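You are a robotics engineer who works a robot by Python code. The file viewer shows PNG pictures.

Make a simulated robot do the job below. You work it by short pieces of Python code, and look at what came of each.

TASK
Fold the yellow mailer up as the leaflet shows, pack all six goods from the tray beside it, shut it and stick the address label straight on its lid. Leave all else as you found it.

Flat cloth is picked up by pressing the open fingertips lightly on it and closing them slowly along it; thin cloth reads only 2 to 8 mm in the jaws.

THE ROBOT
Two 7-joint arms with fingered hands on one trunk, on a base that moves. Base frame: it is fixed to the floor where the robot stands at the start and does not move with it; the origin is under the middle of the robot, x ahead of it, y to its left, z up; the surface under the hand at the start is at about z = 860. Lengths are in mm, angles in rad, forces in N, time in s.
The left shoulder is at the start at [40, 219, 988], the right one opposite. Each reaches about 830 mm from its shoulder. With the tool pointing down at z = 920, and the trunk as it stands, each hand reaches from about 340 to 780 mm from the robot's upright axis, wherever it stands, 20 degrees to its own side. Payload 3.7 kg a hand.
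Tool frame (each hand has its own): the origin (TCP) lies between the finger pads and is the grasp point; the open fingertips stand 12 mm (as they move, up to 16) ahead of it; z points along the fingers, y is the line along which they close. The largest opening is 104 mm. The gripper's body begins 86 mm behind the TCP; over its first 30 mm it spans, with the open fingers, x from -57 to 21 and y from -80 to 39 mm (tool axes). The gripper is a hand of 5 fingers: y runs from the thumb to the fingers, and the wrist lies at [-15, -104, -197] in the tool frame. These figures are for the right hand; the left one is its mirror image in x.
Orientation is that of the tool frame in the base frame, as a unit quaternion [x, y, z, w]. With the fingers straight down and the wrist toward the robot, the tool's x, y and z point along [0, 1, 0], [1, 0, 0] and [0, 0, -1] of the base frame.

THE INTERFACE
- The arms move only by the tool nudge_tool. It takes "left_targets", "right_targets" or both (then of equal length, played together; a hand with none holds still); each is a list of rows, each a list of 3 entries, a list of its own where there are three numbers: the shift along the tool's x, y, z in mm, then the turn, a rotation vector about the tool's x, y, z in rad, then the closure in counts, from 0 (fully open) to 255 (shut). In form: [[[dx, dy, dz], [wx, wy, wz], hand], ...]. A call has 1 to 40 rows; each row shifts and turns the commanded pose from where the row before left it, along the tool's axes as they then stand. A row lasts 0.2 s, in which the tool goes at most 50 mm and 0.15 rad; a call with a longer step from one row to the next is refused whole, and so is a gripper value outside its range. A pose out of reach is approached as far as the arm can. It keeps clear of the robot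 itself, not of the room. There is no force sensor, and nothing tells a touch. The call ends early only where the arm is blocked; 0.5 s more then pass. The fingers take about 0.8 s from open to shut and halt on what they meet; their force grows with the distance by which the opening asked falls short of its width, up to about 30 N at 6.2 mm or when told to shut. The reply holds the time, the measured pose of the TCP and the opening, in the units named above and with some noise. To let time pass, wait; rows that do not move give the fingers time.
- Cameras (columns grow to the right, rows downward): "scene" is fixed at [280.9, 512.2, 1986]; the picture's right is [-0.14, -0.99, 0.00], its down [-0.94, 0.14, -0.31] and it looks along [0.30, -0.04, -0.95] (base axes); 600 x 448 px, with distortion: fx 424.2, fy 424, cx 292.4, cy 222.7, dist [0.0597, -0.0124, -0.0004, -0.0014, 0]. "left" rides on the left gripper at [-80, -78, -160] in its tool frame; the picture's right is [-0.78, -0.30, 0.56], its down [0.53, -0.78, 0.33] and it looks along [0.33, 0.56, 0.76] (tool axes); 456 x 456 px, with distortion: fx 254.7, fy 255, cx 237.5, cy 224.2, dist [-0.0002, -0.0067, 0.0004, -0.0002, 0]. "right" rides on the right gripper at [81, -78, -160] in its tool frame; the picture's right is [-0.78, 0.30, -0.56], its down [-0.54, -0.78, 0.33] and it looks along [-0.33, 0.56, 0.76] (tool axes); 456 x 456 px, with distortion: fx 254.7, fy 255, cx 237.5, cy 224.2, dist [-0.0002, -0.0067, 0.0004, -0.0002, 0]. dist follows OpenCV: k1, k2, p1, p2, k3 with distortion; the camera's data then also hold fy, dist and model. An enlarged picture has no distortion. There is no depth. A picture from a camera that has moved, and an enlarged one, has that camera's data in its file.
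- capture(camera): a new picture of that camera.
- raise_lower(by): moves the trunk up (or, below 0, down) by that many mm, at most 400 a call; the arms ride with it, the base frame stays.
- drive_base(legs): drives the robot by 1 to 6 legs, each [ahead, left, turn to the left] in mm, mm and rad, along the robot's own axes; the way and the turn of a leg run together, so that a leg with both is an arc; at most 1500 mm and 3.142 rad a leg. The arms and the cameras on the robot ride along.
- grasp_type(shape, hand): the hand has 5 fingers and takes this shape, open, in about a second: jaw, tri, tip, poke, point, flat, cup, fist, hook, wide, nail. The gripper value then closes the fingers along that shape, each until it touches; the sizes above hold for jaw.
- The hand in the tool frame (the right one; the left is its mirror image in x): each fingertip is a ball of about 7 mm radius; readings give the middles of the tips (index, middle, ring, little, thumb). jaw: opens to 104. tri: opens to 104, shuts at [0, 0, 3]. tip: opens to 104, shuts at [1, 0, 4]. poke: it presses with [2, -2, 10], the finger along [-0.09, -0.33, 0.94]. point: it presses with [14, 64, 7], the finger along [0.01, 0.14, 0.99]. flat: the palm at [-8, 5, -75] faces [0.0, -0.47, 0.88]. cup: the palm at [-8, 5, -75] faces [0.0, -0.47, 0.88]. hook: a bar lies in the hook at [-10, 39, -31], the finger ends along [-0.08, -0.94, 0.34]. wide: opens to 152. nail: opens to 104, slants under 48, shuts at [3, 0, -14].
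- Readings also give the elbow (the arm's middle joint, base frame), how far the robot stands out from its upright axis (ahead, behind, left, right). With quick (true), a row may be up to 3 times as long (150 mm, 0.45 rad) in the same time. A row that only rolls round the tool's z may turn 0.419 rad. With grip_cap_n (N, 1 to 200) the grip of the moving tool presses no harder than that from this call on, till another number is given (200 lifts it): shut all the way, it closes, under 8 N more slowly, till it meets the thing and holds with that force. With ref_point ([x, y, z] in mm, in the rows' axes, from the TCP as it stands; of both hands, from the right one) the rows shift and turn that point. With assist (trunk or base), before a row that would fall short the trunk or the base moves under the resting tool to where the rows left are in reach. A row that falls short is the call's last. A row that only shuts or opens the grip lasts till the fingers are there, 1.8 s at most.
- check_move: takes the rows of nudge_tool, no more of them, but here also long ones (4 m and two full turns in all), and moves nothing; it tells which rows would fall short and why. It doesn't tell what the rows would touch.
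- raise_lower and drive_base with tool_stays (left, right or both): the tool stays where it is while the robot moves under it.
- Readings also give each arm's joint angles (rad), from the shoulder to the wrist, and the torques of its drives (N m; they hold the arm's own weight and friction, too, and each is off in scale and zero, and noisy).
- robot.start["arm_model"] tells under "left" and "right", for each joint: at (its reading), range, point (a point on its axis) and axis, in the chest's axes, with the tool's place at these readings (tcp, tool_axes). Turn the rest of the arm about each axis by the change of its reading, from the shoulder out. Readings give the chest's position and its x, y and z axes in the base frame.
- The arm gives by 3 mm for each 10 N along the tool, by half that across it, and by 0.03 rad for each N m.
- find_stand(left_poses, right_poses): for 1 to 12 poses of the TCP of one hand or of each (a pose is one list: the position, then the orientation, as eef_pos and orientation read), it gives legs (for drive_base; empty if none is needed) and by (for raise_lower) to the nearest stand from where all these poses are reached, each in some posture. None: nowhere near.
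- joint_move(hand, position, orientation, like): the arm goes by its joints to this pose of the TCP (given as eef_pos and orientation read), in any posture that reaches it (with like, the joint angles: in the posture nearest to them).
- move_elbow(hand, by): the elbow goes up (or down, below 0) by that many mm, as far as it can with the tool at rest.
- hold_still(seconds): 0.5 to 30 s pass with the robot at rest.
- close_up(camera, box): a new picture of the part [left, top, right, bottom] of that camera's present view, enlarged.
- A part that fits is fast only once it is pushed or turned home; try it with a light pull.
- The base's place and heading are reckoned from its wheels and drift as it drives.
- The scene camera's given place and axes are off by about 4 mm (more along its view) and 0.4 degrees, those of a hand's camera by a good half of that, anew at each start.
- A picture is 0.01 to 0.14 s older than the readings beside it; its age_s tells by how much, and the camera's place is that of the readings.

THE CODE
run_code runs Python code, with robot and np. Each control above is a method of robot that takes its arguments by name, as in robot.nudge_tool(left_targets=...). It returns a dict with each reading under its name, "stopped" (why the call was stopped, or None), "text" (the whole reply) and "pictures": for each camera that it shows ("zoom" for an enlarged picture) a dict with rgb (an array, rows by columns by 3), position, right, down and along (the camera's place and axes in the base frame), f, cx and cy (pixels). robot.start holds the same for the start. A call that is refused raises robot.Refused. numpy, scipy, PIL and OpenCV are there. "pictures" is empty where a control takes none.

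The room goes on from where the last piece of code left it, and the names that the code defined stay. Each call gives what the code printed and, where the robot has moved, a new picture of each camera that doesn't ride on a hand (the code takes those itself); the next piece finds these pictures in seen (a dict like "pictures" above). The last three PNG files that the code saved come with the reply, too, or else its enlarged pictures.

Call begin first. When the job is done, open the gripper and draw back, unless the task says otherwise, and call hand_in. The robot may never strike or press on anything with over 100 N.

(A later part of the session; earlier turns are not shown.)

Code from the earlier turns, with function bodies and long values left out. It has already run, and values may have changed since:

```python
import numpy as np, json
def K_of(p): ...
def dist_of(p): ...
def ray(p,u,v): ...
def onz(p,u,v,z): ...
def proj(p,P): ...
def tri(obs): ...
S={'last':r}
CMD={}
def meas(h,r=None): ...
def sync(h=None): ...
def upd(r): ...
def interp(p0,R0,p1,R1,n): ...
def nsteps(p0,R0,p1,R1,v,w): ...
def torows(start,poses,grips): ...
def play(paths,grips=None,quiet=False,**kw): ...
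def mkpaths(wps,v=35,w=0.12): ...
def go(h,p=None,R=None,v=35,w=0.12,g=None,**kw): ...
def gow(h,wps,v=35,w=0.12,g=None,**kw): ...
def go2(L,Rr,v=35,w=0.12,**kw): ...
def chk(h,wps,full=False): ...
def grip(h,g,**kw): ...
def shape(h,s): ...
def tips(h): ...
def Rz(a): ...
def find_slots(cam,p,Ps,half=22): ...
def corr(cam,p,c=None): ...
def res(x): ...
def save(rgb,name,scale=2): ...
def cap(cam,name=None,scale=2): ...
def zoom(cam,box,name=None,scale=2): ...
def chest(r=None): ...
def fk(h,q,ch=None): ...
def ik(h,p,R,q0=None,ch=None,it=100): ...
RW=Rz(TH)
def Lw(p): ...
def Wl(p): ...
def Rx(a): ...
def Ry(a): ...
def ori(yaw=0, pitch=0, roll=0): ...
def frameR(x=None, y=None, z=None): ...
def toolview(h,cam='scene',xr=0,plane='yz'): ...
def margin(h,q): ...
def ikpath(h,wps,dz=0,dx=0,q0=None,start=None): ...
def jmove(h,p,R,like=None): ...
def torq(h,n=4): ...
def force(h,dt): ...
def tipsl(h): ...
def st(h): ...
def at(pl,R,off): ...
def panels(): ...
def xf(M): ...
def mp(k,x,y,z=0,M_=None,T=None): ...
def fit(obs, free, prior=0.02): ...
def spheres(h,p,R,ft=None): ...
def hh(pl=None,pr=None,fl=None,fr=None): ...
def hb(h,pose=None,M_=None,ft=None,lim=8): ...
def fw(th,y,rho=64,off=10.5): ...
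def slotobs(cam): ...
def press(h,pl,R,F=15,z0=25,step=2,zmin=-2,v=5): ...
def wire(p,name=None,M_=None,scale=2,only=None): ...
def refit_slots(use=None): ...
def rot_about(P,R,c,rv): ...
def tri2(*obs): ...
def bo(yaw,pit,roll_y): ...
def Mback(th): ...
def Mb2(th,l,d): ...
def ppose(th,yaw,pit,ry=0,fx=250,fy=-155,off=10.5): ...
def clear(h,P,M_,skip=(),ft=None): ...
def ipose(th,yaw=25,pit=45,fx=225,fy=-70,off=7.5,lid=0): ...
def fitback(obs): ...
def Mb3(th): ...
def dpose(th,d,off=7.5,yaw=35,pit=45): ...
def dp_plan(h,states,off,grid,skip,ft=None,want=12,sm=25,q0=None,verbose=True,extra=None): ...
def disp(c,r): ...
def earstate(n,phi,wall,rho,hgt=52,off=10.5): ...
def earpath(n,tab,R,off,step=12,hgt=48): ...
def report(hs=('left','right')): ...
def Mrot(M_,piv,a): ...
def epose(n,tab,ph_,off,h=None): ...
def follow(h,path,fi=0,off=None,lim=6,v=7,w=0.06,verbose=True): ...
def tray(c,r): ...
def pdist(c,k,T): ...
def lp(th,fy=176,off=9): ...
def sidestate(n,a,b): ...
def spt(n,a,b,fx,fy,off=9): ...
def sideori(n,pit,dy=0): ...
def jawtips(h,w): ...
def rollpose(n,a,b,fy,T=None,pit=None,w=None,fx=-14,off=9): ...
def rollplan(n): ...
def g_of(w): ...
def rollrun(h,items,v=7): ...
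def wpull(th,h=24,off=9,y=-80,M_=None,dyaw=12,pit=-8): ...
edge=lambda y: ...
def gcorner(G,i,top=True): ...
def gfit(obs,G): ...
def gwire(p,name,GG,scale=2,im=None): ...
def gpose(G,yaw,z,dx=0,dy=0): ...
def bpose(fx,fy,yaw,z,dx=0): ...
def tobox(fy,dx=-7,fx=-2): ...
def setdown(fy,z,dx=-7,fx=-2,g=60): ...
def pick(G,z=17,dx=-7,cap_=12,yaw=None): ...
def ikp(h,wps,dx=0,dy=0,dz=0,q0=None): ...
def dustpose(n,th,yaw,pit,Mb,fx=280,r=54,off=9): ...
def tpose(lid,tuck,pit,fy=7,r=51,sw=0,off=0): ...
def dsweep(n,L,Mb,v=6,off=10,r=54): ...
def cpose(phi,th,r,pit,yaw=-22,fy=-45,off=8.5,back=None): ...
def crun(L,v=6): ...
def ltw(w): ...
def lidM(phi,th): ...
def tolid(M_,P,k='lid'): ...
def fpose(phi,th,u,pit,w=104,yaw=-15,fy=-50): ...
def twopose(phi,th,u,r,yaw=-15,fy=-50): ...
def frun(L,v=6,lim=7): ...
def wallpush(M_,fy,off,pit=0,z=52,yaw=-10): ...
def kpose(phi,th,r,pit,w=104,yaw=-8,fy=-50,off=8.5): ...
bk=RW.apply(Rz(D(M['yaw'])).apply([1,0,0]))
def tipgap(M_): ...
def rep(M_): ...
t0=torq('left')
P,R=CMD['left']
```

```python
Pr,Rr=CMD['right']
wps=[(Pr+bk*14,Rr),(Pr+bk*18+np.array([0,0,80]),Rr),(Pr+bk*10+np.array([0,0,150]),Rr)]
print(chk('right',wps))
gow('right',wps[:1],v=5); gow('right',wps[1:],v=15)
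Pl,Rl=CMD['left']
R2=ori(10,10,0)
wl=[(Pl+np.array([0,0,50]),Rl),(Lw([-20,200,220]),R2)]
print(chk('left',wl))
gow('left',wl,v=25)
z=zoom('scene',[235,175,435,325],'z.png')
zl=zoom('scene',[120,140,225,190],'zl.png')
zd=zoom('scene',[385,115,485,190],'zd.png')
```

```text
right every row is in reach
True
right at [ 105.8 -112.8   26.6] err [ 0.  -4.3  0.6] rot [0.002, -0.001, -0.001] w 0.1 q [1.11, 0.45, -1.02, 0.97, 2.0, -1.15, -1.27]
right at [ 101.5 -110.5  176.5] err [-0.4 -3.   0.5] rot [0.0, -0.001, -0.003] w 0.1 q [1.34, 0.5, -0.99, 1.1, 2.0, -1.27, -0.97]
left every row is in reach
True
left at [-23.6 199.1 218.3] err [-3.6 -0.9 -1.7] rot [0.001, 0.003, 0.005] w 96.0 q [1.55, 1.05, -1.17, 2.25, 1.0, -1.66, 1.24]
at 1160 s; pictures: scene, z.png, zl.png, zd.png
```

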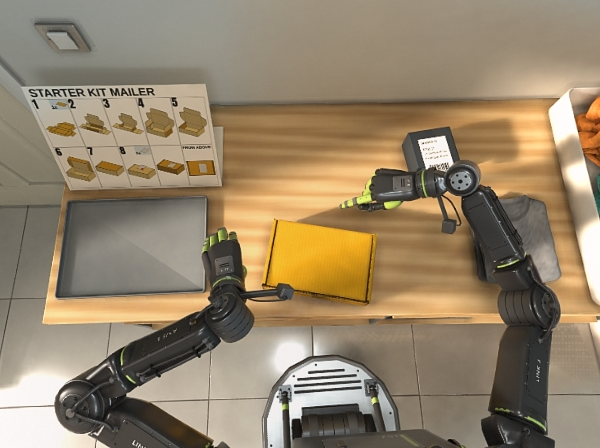

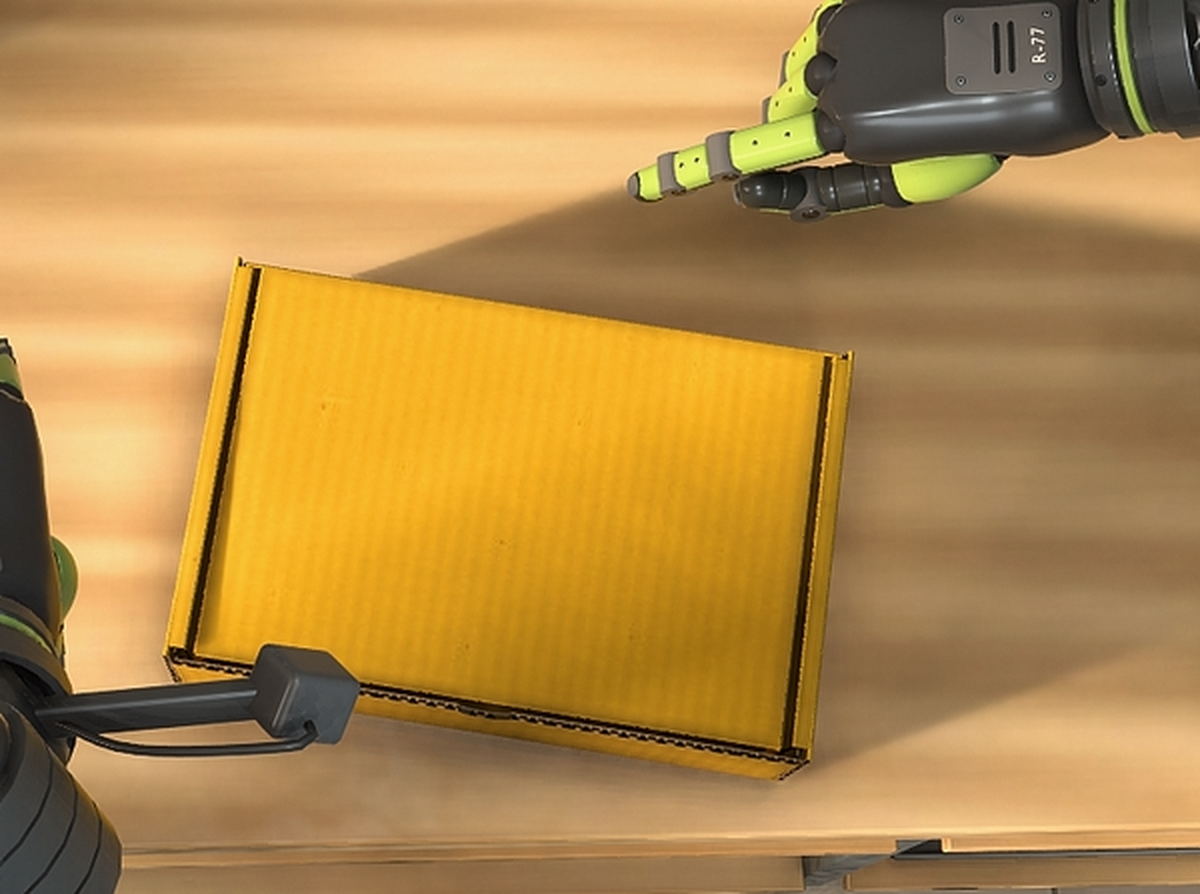

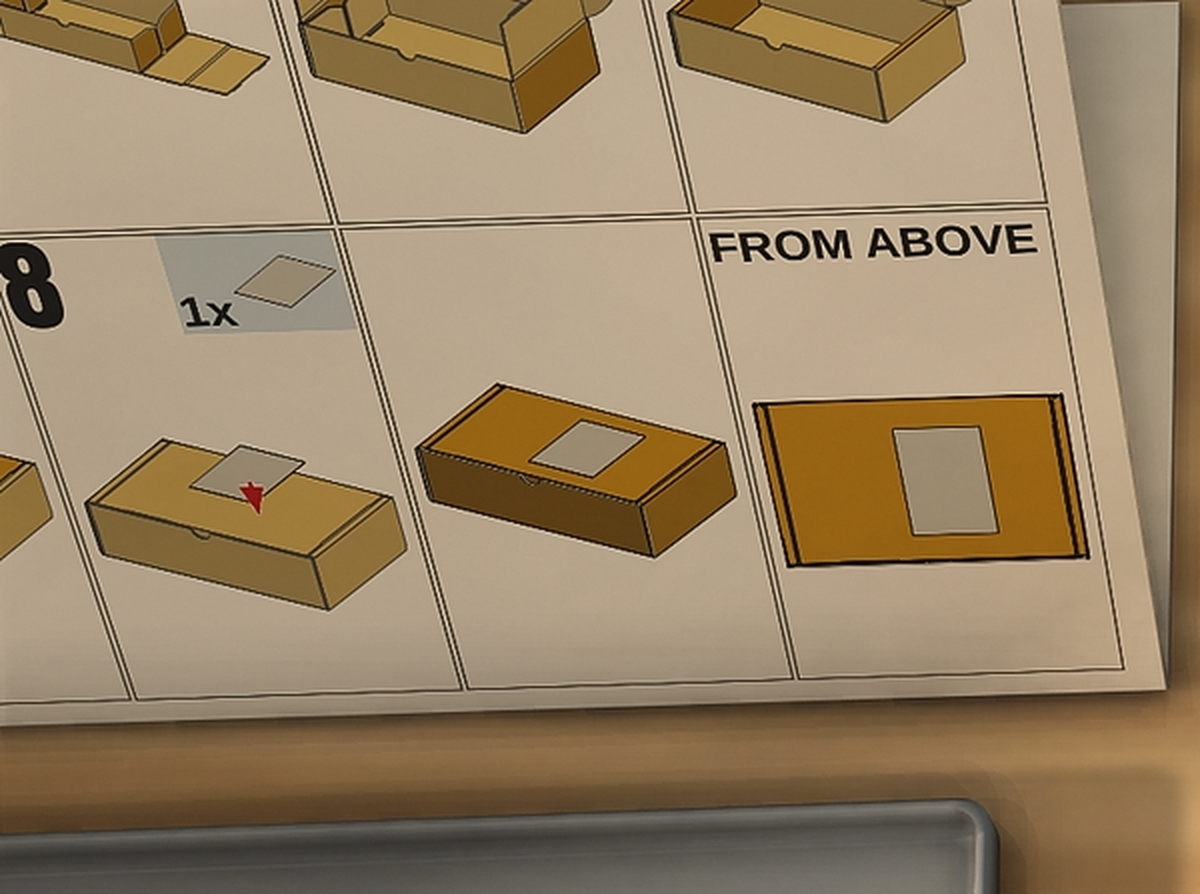

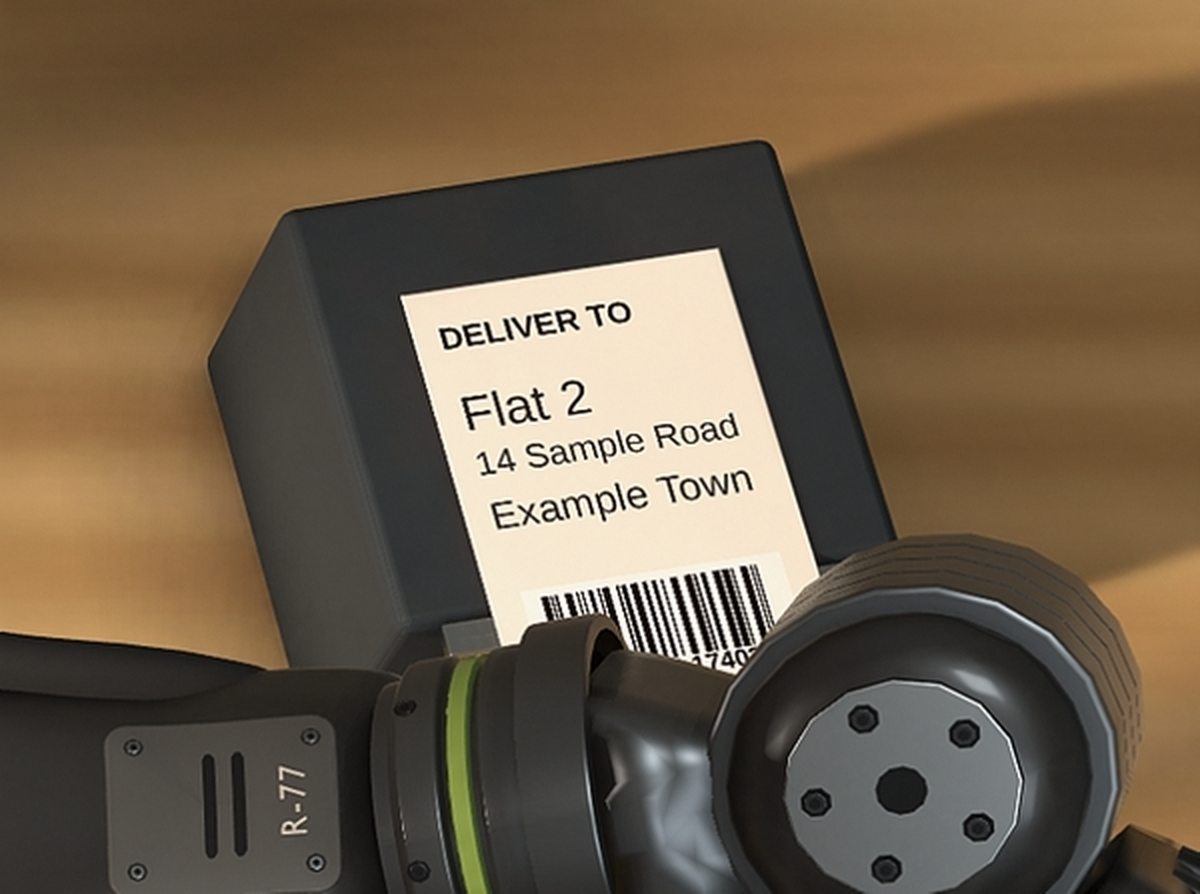

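```python
Rp=ori(-4,55,0)
print(Rp.as_matrix().round(2), RW.as_euler('xyz',degrees=True))
wps=[(Lw([80,-230,200]),ori(35,45,0)),(Lw([90,-335,170]),ori(-4,45,0)),(Lw([110,-335,110]),Rp)]
print(chk('right',wps))
print(ikp('right',wps,0,0,0,None) if False else '')
```

```text
[[ 0.1  0.6  0.8]
 [ 1.  -0.1 -0.1]
 [ 0.   0.8 -0.6]] [ 0.   0.  -4.9]
right every row is in reach
True
at 1160 s; pictures: scene
```

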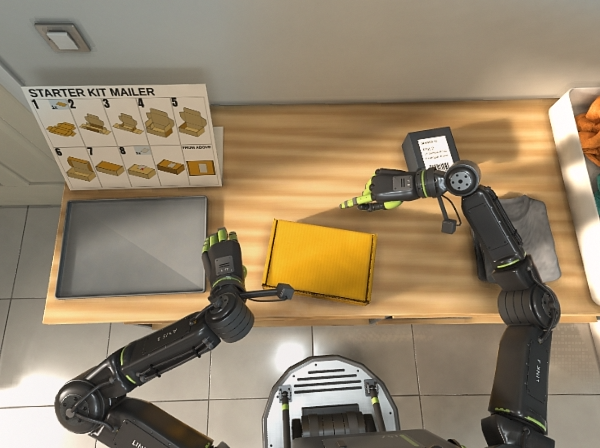

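```python
Rp=ori(5,55,0)
wps=[(Lw([80,-230,200]),ori(35,45,0)),(Lw([90,-345,170]),ori(5,45,0))]
gow('right',wps,v=25)
shape('right','jaw')
p1=cap('right','r1.png')
go('right',Lw([120,-350,110]),Rp,v=15)
p2=cap('right','r2.png')
zd=zoom('scene',[385,115,485,190],'zd.png')
print(S['last']['right_elbow'], Wl(S['last']['right_elbow']))
```

```text
right at [  89.4 -348.2  168.7] err [-0.6 -3.2 -1.3] rot [0.002, 0.001, 0.004] w 0.1 q [0.42, 1.06, -0.38, 2.06, 0.24, -0.68, 0.91]
right jaw [[5.8, 55.1, 4.4], [-10.8, 50.8, 4.3], [-28.1, 50.7, 1.5], [-44.1, 48.7, -15.2], [0.5, -56.9, 1.7]] None
right at [ 119.2 -353.7  109.7] err [-0.8 -3.7 -0.3] rot [0.002, 0.003, -0.0] w 98.5 q [0.23, 0.78, -0.25, 1.85, -0.15, -0.36, 0.94]
[91.1, -47.9, 939.4] [-372.5 -482.3   79.4]
at 1166 s; pictures: scene, r1.png, r2.png, zd.png
```

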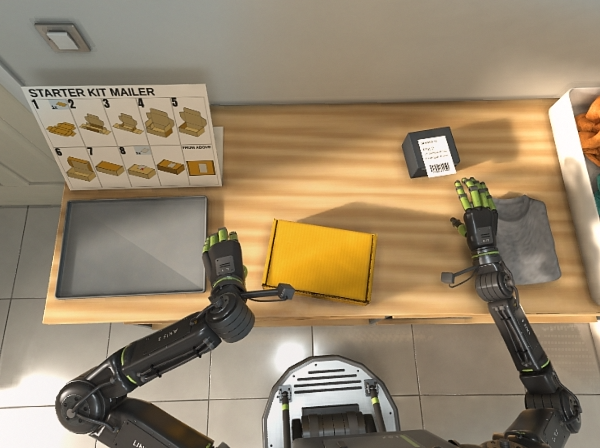

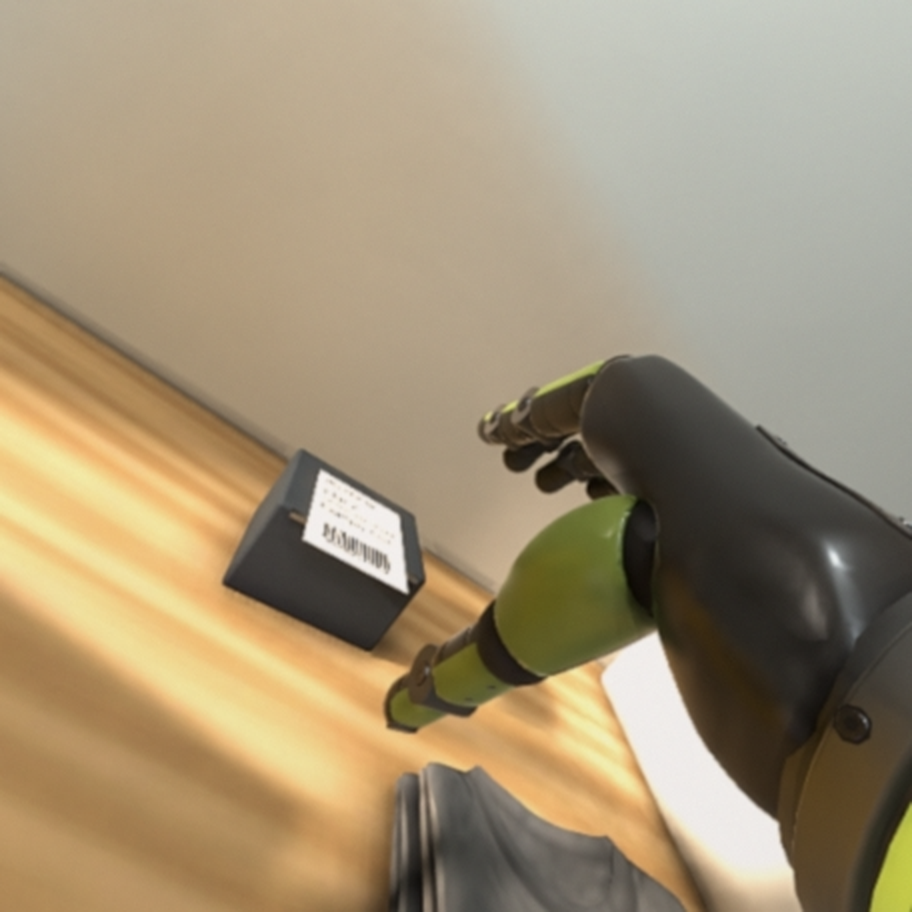

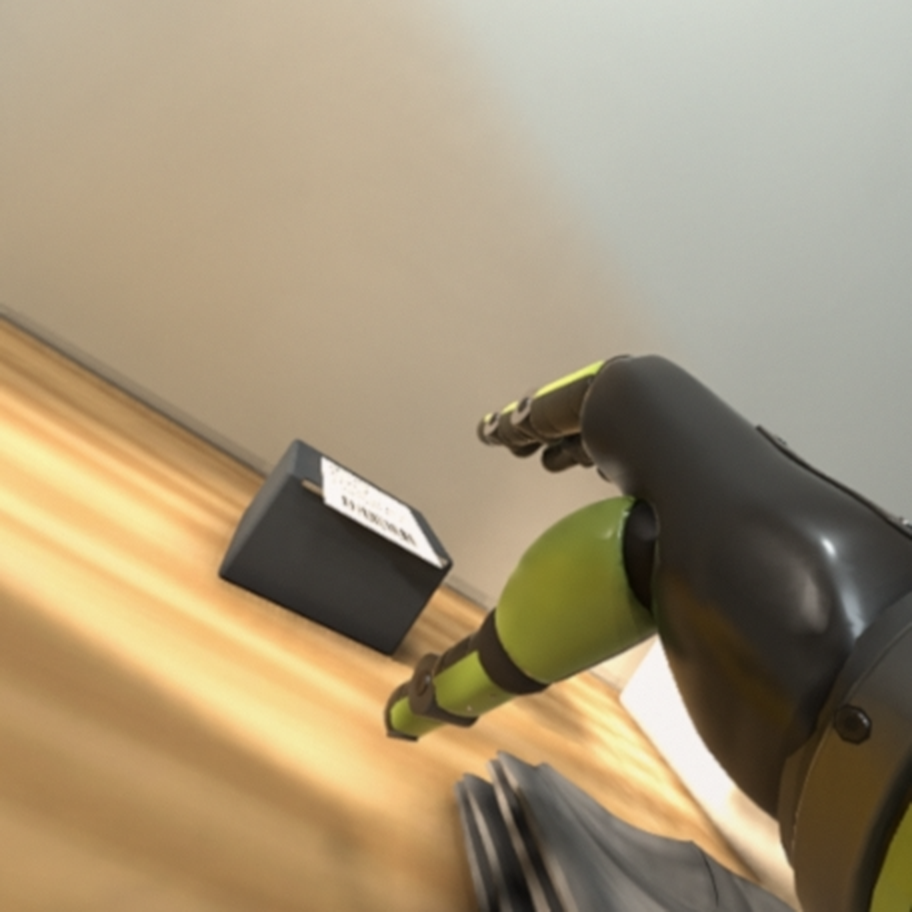

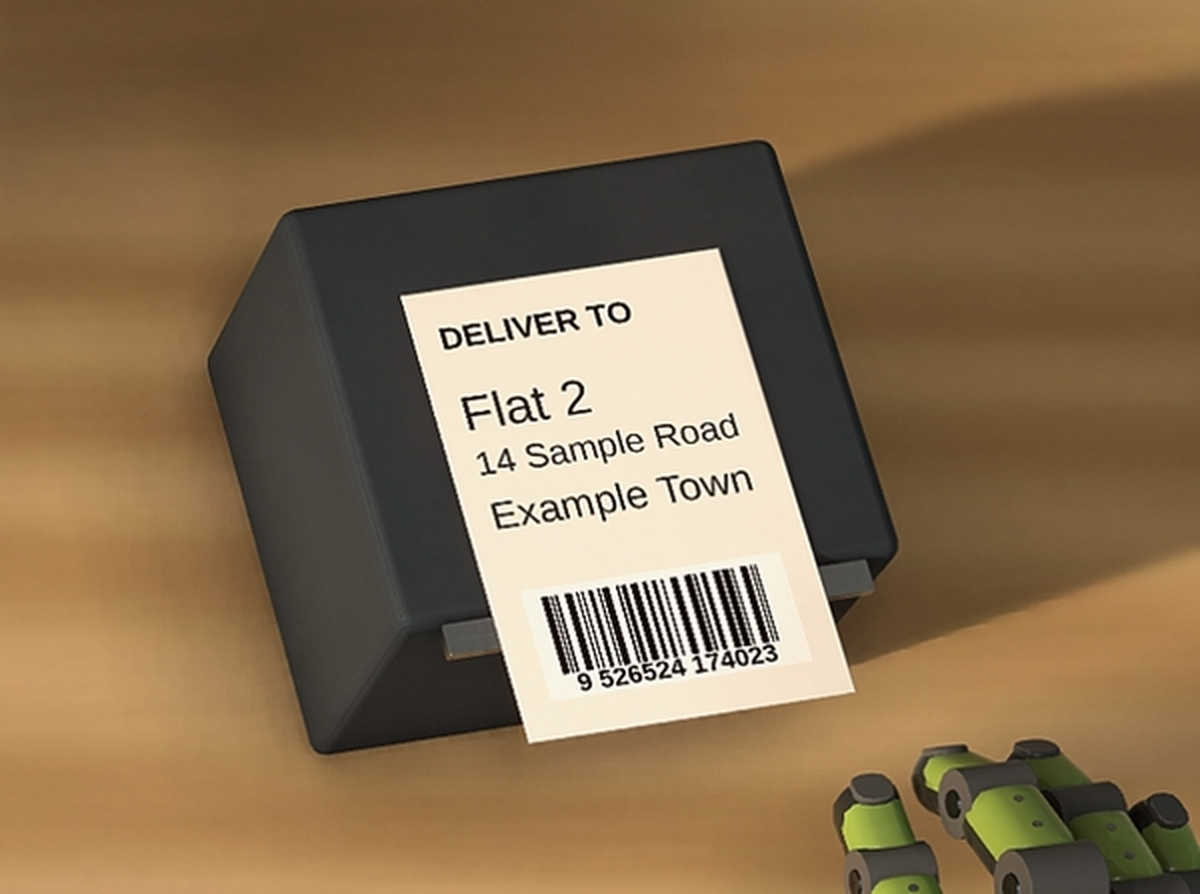

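```python
zr=zoom('right',[105,205,245,345],'zr.png')
LC={}
for n,a,b,c in [('TL',(401,296),(321,469),(322,458)),('TR',(718,249),(399,515),(408,508)),('BL',(528,743),(303,539),(325,503)),('BR',(855,691),(408,592),(441,567))]:
    LC[n]=tri2((zd,*a),(p1,*b),(p2,*c)); print(n,LC[n])
print('bar',tri2((zd,450,655),(p2,304,487)), 'base corner', tri2((zd,318,752),(p1,224,583),(p2,220,575)))
```

```text
TL (array([ 319.2, -294.8,   75.2]), [0.2, 0.8, 0.62])
TR (array([ 326.4, -370.2,   75.8]), [0.23, 0.62, 0.4])
BL (array([ 205.6, -306.7,   74.4]), [0.12, 0.83, 0.74])
BR (array([ 213.5, -381.8,   75.5]), [0.56, 0.49, 0.15])
bar (array([ 230.2, -294.3,   70.5]), [0.33, 0.33]) base corner (array([ 236.7, -283.4,    2.3]), [0.39, 0.19, 0.56])
at 1166 s; pictures: zr.png
```

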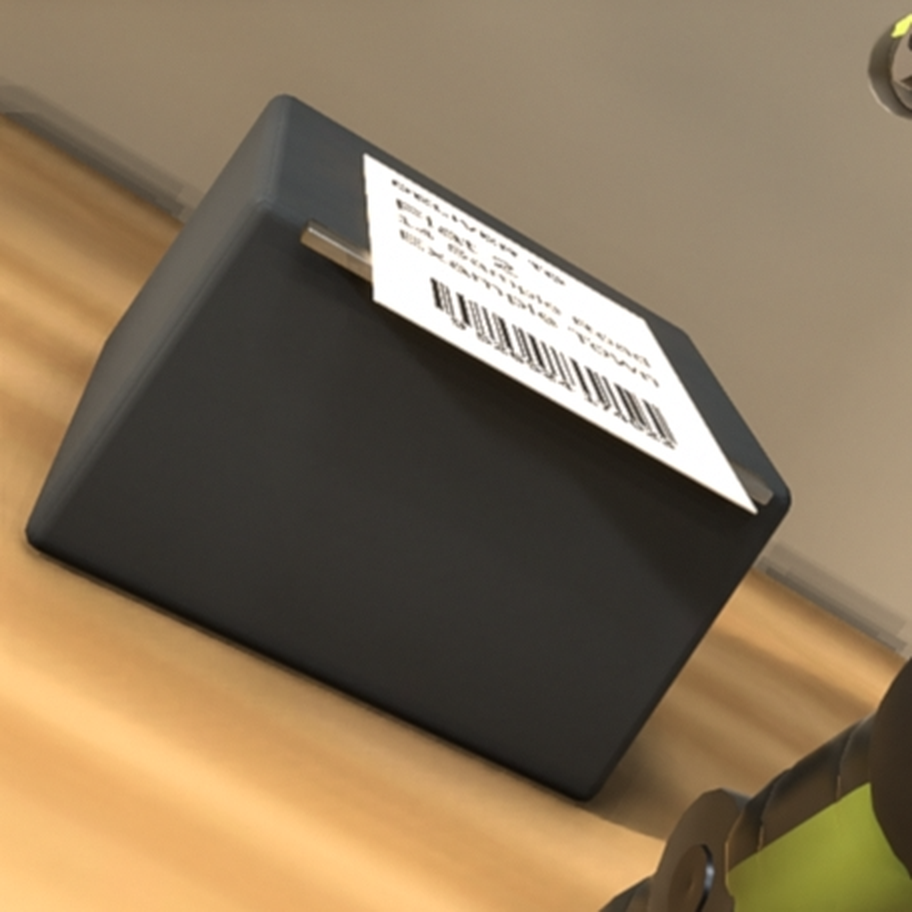

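```python
r=robot.move_elbow(hand='right',by=130); upd(r); print(r['stopped'], Wl(r['right_elbow']), r['right_joint angles'])
shape('right','tri')
def tt(h):
    p,R=meas(h); return np.round(R.inv().apply(np.array(S['last'][h+'_fingertips'])-p),1)
for w in (60,40,28,16,0):
    grip('right',g_of(w) if w>0 else 255,grip_cap_n=12)
    print(w,S['last']['right_width'],tt('right').tolist())
zr=zoom('right',[160,150,340,330],'zr.png')
```

```text
None [-338.3 -547.1  210.4] [0.822, 1.18, -1.18, 1.854, -0.731, -0.627, 2.011]
right tri [[9.2, 58.5, 4.1], [-8.9, 58.7, 4.2], [-24.8, -8.0, -50.0], [-37.6, -9.0, -55.2], [-0.5, -59.0, 1.6]] None
right at [ 118.8 -354.1  109.5] err [-1.2 -4.1 -0.5] rot [0.002, 0.003, -0.002] w 59.5 q [0.82, 1.18, -1.18, 1.85, -0.73, -0.63, 2.01]
60 59.5 [[-3.2, -1125.5, 79.6], [-2.7, -1135.6, 65.1], [-46.9, -1192.8, 85.6], [-48.6, -1205.3, 80.3], [-76.8, -1130.5, 73.3]]
right at [ 118.8 -354.1  109.5] err [-1.2 -4.1 -0.5] rot [0.002, 0.003, -0.002] w 39.0 q [0.82, 1.18, -1.18, 1.85, -0.73, -0.63, 2.01]
40 39.0 [[-13.5, -1124.3, 79.3], [-12.1, -1134.9, 65.4], [-46.9, -1192.8, 85.6], [-48.7, -1204.1, 80.7], [-66.9, -1131.1, 73.5]]
right at [ 118.8 -354.1  109.5] err [-1.2 -4.1 -0.5] rot [0.002, 0.003, -0.002] w 28.8 q [0.82, 1.18, -1.18, 1.85, -0.73, -0.63, 2.01]
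28 28.8 [[-19.0, -1124.8, 79.6], [-17.9, -1134.1, 66.2], [-46.8, -1193.9, 86.0], [-48.7, -1204.1, 80.7], [-62.0, -1131.1, 73.4]]
right at [ 118.8 -354.1  109.5] err [-1.2 -4.1 -0.5] rot [0.002, 0.003, -0.002] w 15.2 q [0.82, 1.18, -1.18, 1.85, -0.73, -0.63, 2.01]
16 15.2 [[-25.9, -1125.2, 78.7], [-26.2, -1134.6, 65.0], [-47.0, -1193.5, 85.7], [-48.7, -1204.1, 80.7], [-53.9, -1131.5, 74.3]]
right at [ 118.8 -354.1  109.5] err [-1.2 -4.1 -0.5] rot [0.002, 0.003, -0.002] w 0.0 q [0.82, 1.18, -1.18, 1.85, -0.73, -0.63, 2.01]
0 0.0 [[-36.1, -1125.0, 80.5], [-35.9, -1134.8, 65.8], [-47.0, -1193.5, 85.7], [-48.7, -1204.1, 80.7], [-45.8, -1130.4, 73.2]]
at 1175 s; pictures: scene, zr.png
```

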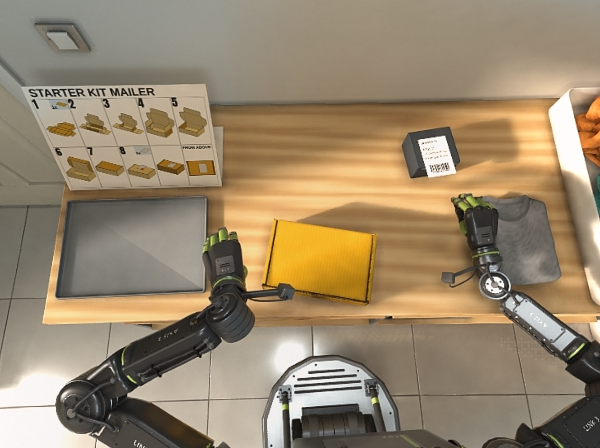

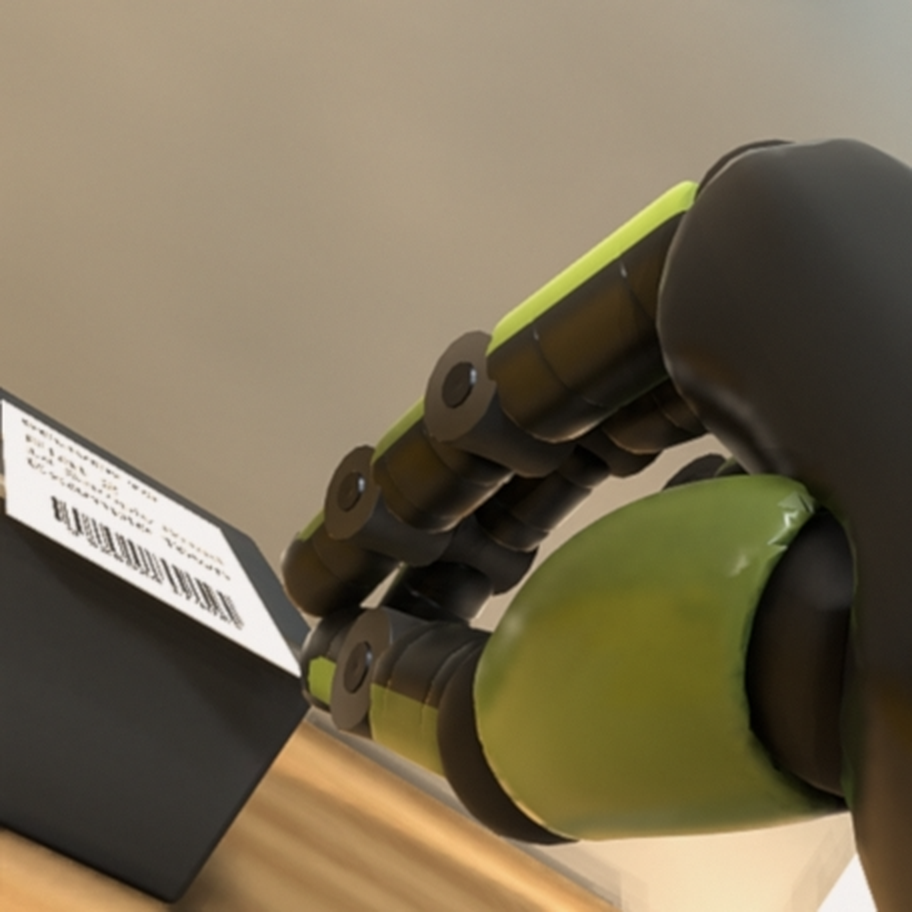

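```python
print(S['last']['right_fingertips'])
grip('right',g_of(30)); print(S['last']['right_fingertips'])
EDGE=(LC['BL'][0]+LC['BR'][0])/2
ax=((LC['TL'][0]+LC['TR'][0])/2-EDGE); ax[2]=0; print(np.linalg.norm(ax)); ax/=np.linalg.norm(ax)
LY=np.degrees(np.arctan2(ax[1],ax[0])); print(EDGE,LY)
PIT=63
Rg=ori(LY,PIT,0)
MID=np.array([0,-0.5,3.0])
def lpose(d,dz=0,R=None):
    R=Rg if R is None else R
    return (at(EDGE+ax*d+np.array([0,0,dz]),R,MID),R)
print(type(at(EDGE,Rg,MID)),at(EDGE,Rg,MID))
```

```text
[[9.4, 3.9, 3.4], [-8.2, 4.1, 3.9], [-25.7, -6.9, -55.6], [-36.0, -8.6, -61.4], [0.4, -5.8, 3.2]]
right at [ 118.8 -354.1  109.5] err [-1.2 -4.1 -0.5] rot [0.002, 0.003, -0.002] w 29.5 q [0.82, 1.18, -1.18, 1.85, -0.73, -0.63, 2.01]
[[8.7, 21.8, 4.6], [-7.8, 21.7, 4.4], [-24.5, -7.4, -56.1], [-36.0, -8.6, -61.4], [-0.5, -23.0, 2.8]]
113.82533239466399
[ 209.6 -344.2   75. ] 5.941545006456522
<class 'tuple'> (array([680.4,  39.9, 936.8]), Rotation.from_matrix(array([[-0. ,  0.5,  0.9],
                            [ 1. ,  0. ,  0. ],
                            [ 0. ,  0.9, -0.5]])))
at 1176 s; pictures: scene
```

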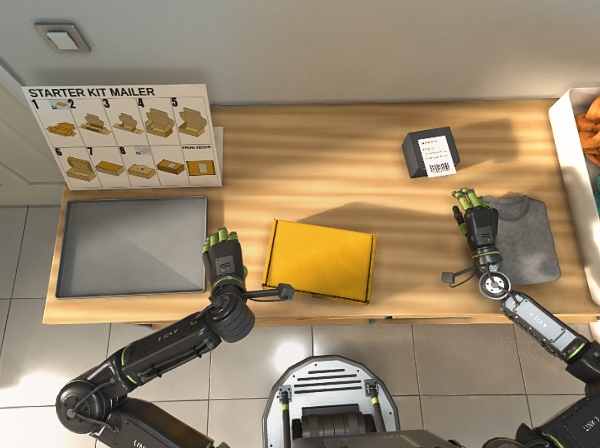

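```python
def lpose(d,dz=0,R=None):
    R=Rg if R is None else R
    return at(EDGE+ax*d+np.array([0,0,dz]),R,MID)
print(tri2((p1,437,764),(p2,500,753)), tri2((p1,402,776),(p2,460,778)))
zt=zoom('scene',[440,170,600,300],'zt.png')
for pit in (58,60,63):
    P_,R_=lpose(12,0,ori(LY,pit,0))
    print(pit,'wrist',Wl(P_+R_.apply([-15,-104,-197])).round(0),'cam',Wl(P_+R_.apply([81,-78,-160])).round(0))
print([ (j['range']) for j in robot.start['arm_model']['right']['joints']] if 'joints' in robot.start['arm_model']['right'] else robot.start['arm_model']['right'].keys())
print(chk('right',[lpose(-50,5),lpose(12)]))
```

```text
(array([ 143.6, -432.8,   31.7]), [0.67, 0.67]) (array([ 146.1, -423.4,   12.3]), [0.17, 0.17])
58 wrist [  -0. -381.   93.] cam [  35. -281.   96.]
60 wrist [  -1. -381.   85.] cam [  34. -281.   89.]
63 wrist [  -1. -381.   74.] cam [  34. -281.   80.]
dict_keys(['at', 'range', 'point', 'axis', 'slides', 'tcp', 'tool_axes'])
right every row is in reach
True
at 1176 s; pictures: scene, zt.png
```

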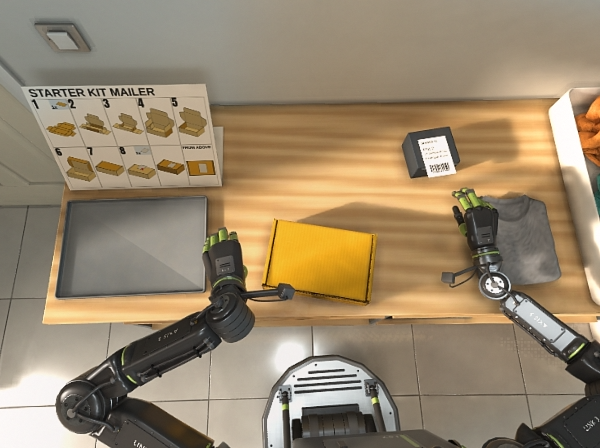

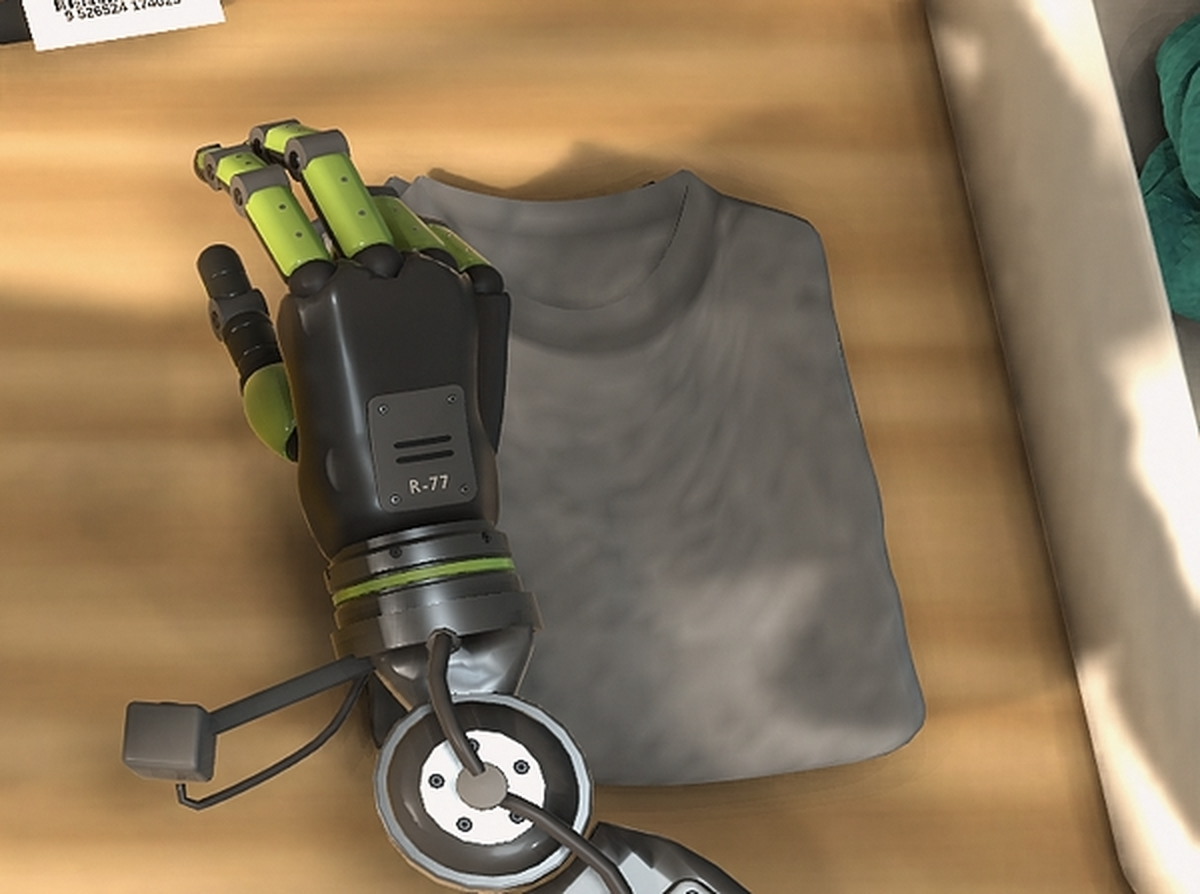

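```python
Rg=ori(LY-3,59,0)
OFF=RW.apply([1,3.5,0])*1.0   # standing offset of the right arm here (about -1,-4)
def lpose(d,dz=0,R=None):
    R=Rg if R is None else R
    P_,R_=at(EDGE+ax*d+np.array([0,0,dz]),R,MID); return (P_+OFF,R_)
gow('right',[lpose(-55,10),lpose(-20,0)],v=10)
st('right'); print(Wl(S['last']['right_elbow']))
p3=cap('right','r3.png'); zr=zoom('right',[150,190,290,330],'zr.png')
zd=zoom('scene',[400,130,500,205],'zd.png')
```

```text
right at [ 188.4 -345.    76.7] err [ 0.  -2.  -0.2] rot [0.0, -0.003, 0.0] w 29.5 q [0.82, 0.92, -1.15, 1.5, -1.0, -0.59, 2.18]
right tcp [ 188.4 -345.    76.7] cmd [ 188.4 -342.9   76.9] rot [0.0, -0.003, 0.0] w 29.5 tips [[203, -335, 93], [204, -352, 94], [138, -372, 99], [133, -384, 101], [179, -346, 56]]
[-287.6 -506.6  162.2]
at 1178 s; pictures: scene, r3.png, zr.png, zd.png
```

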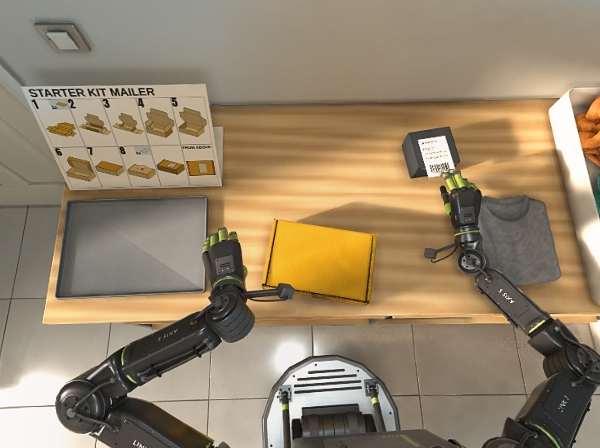

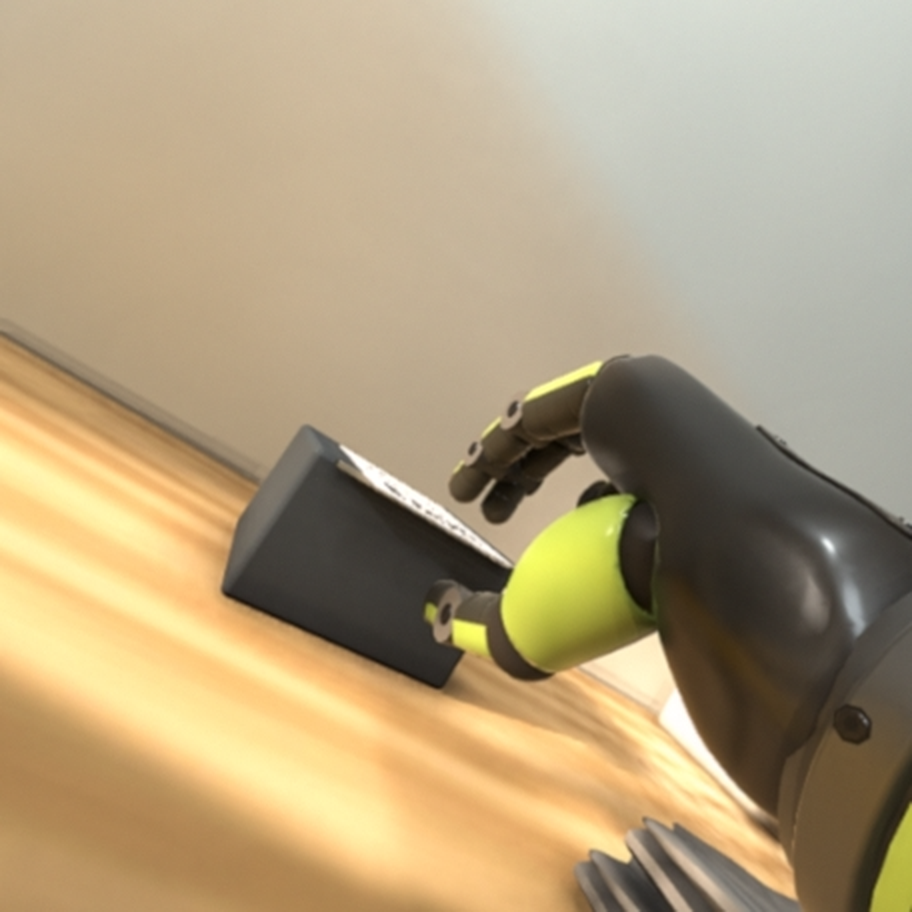

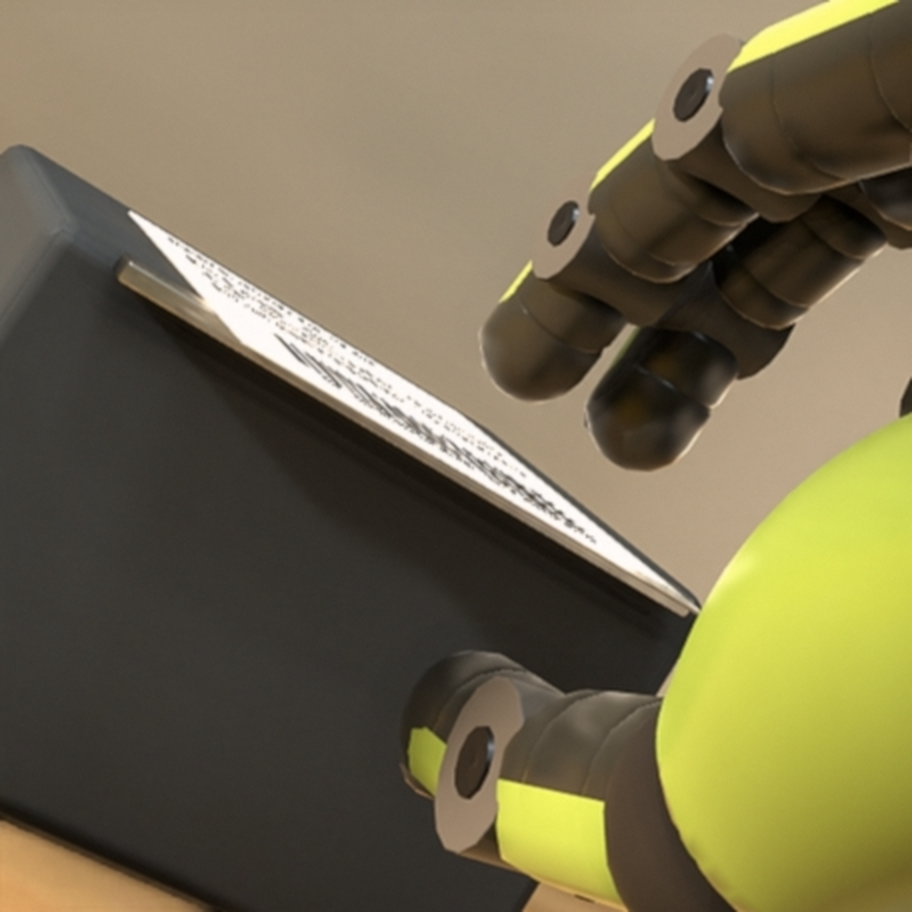

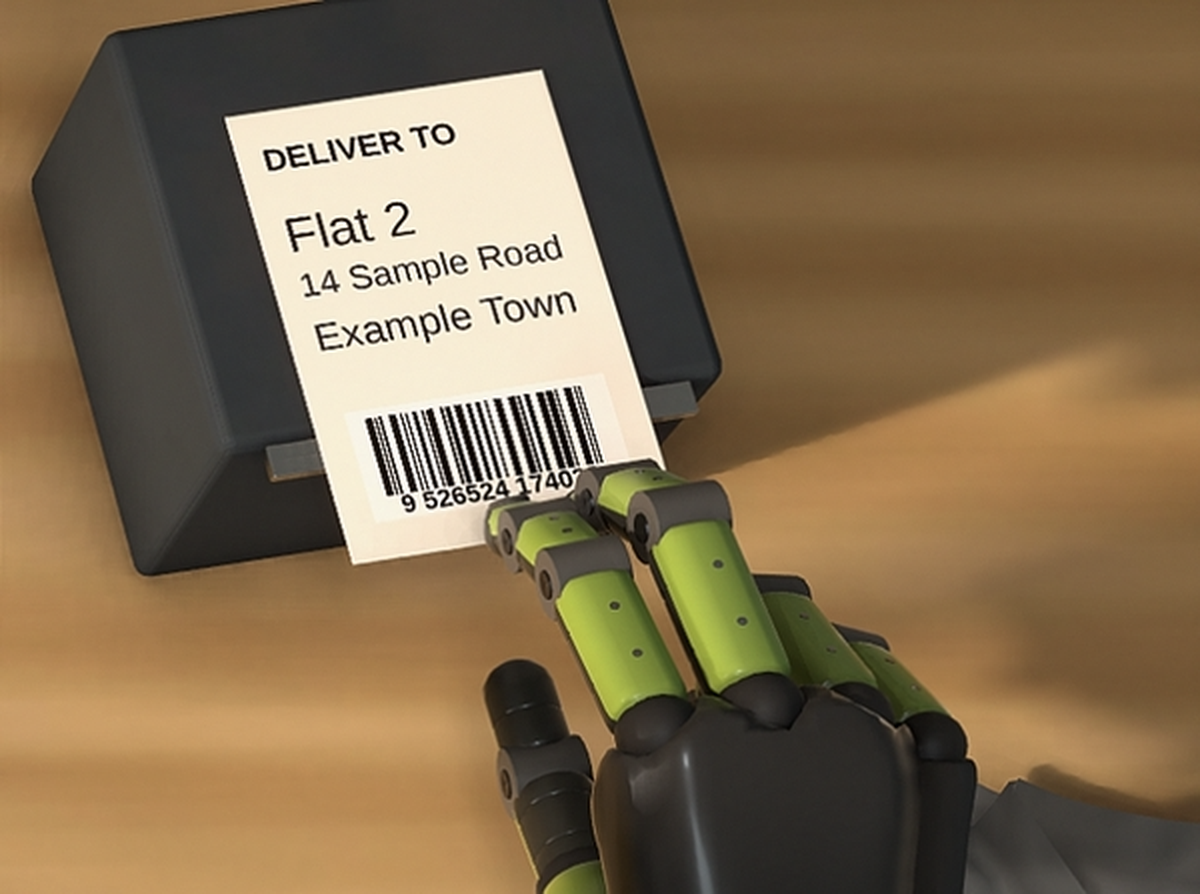

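```python
print(tri2((zr,243,343),(zd,353,564)), tri2((zr,129,211),(zd,225,117)), tri2((zr,118,281),(zd,273,480)))
OFF=RW.apply([0,2,0])
gow('right',[lpose(14,0)],v=6)
st('right')
zr=zoom('right',[150,190,290,330],'zr.png')
zd=zoom('scene',[400,130,500,205],'zd.png')
```

```text
(array([ 205.9, -306.7,   74.3]), [0.37, 0.37]) (array([ 319.5, -294.7,   74.6]), [0.47, 0.47]) (array([ 228.9, -292.8,   71. ]), [0.66, 0.66])
right at [ 222.9 -343.3   77.4] err [ 1.7 -2.4  0.5] rot [0.002, -0.001, -0.0] w 29.5 q [0.87, 0.83, -1.13, 1.35, -1.05, -0.52, 2.22]
right tcp [ 222.9 -343.3   77.4] cmd [ 221.2 -340.9   76.9] rot [0.002, -0.001, -0.0] w 29.5 tips [[238, -334, 94], [239, -350, 95], [172, -370, 100], [168, -382, 102], [213, -344, 56]]
at 1180 s; pictures: scene, zr.png, zd.png
```

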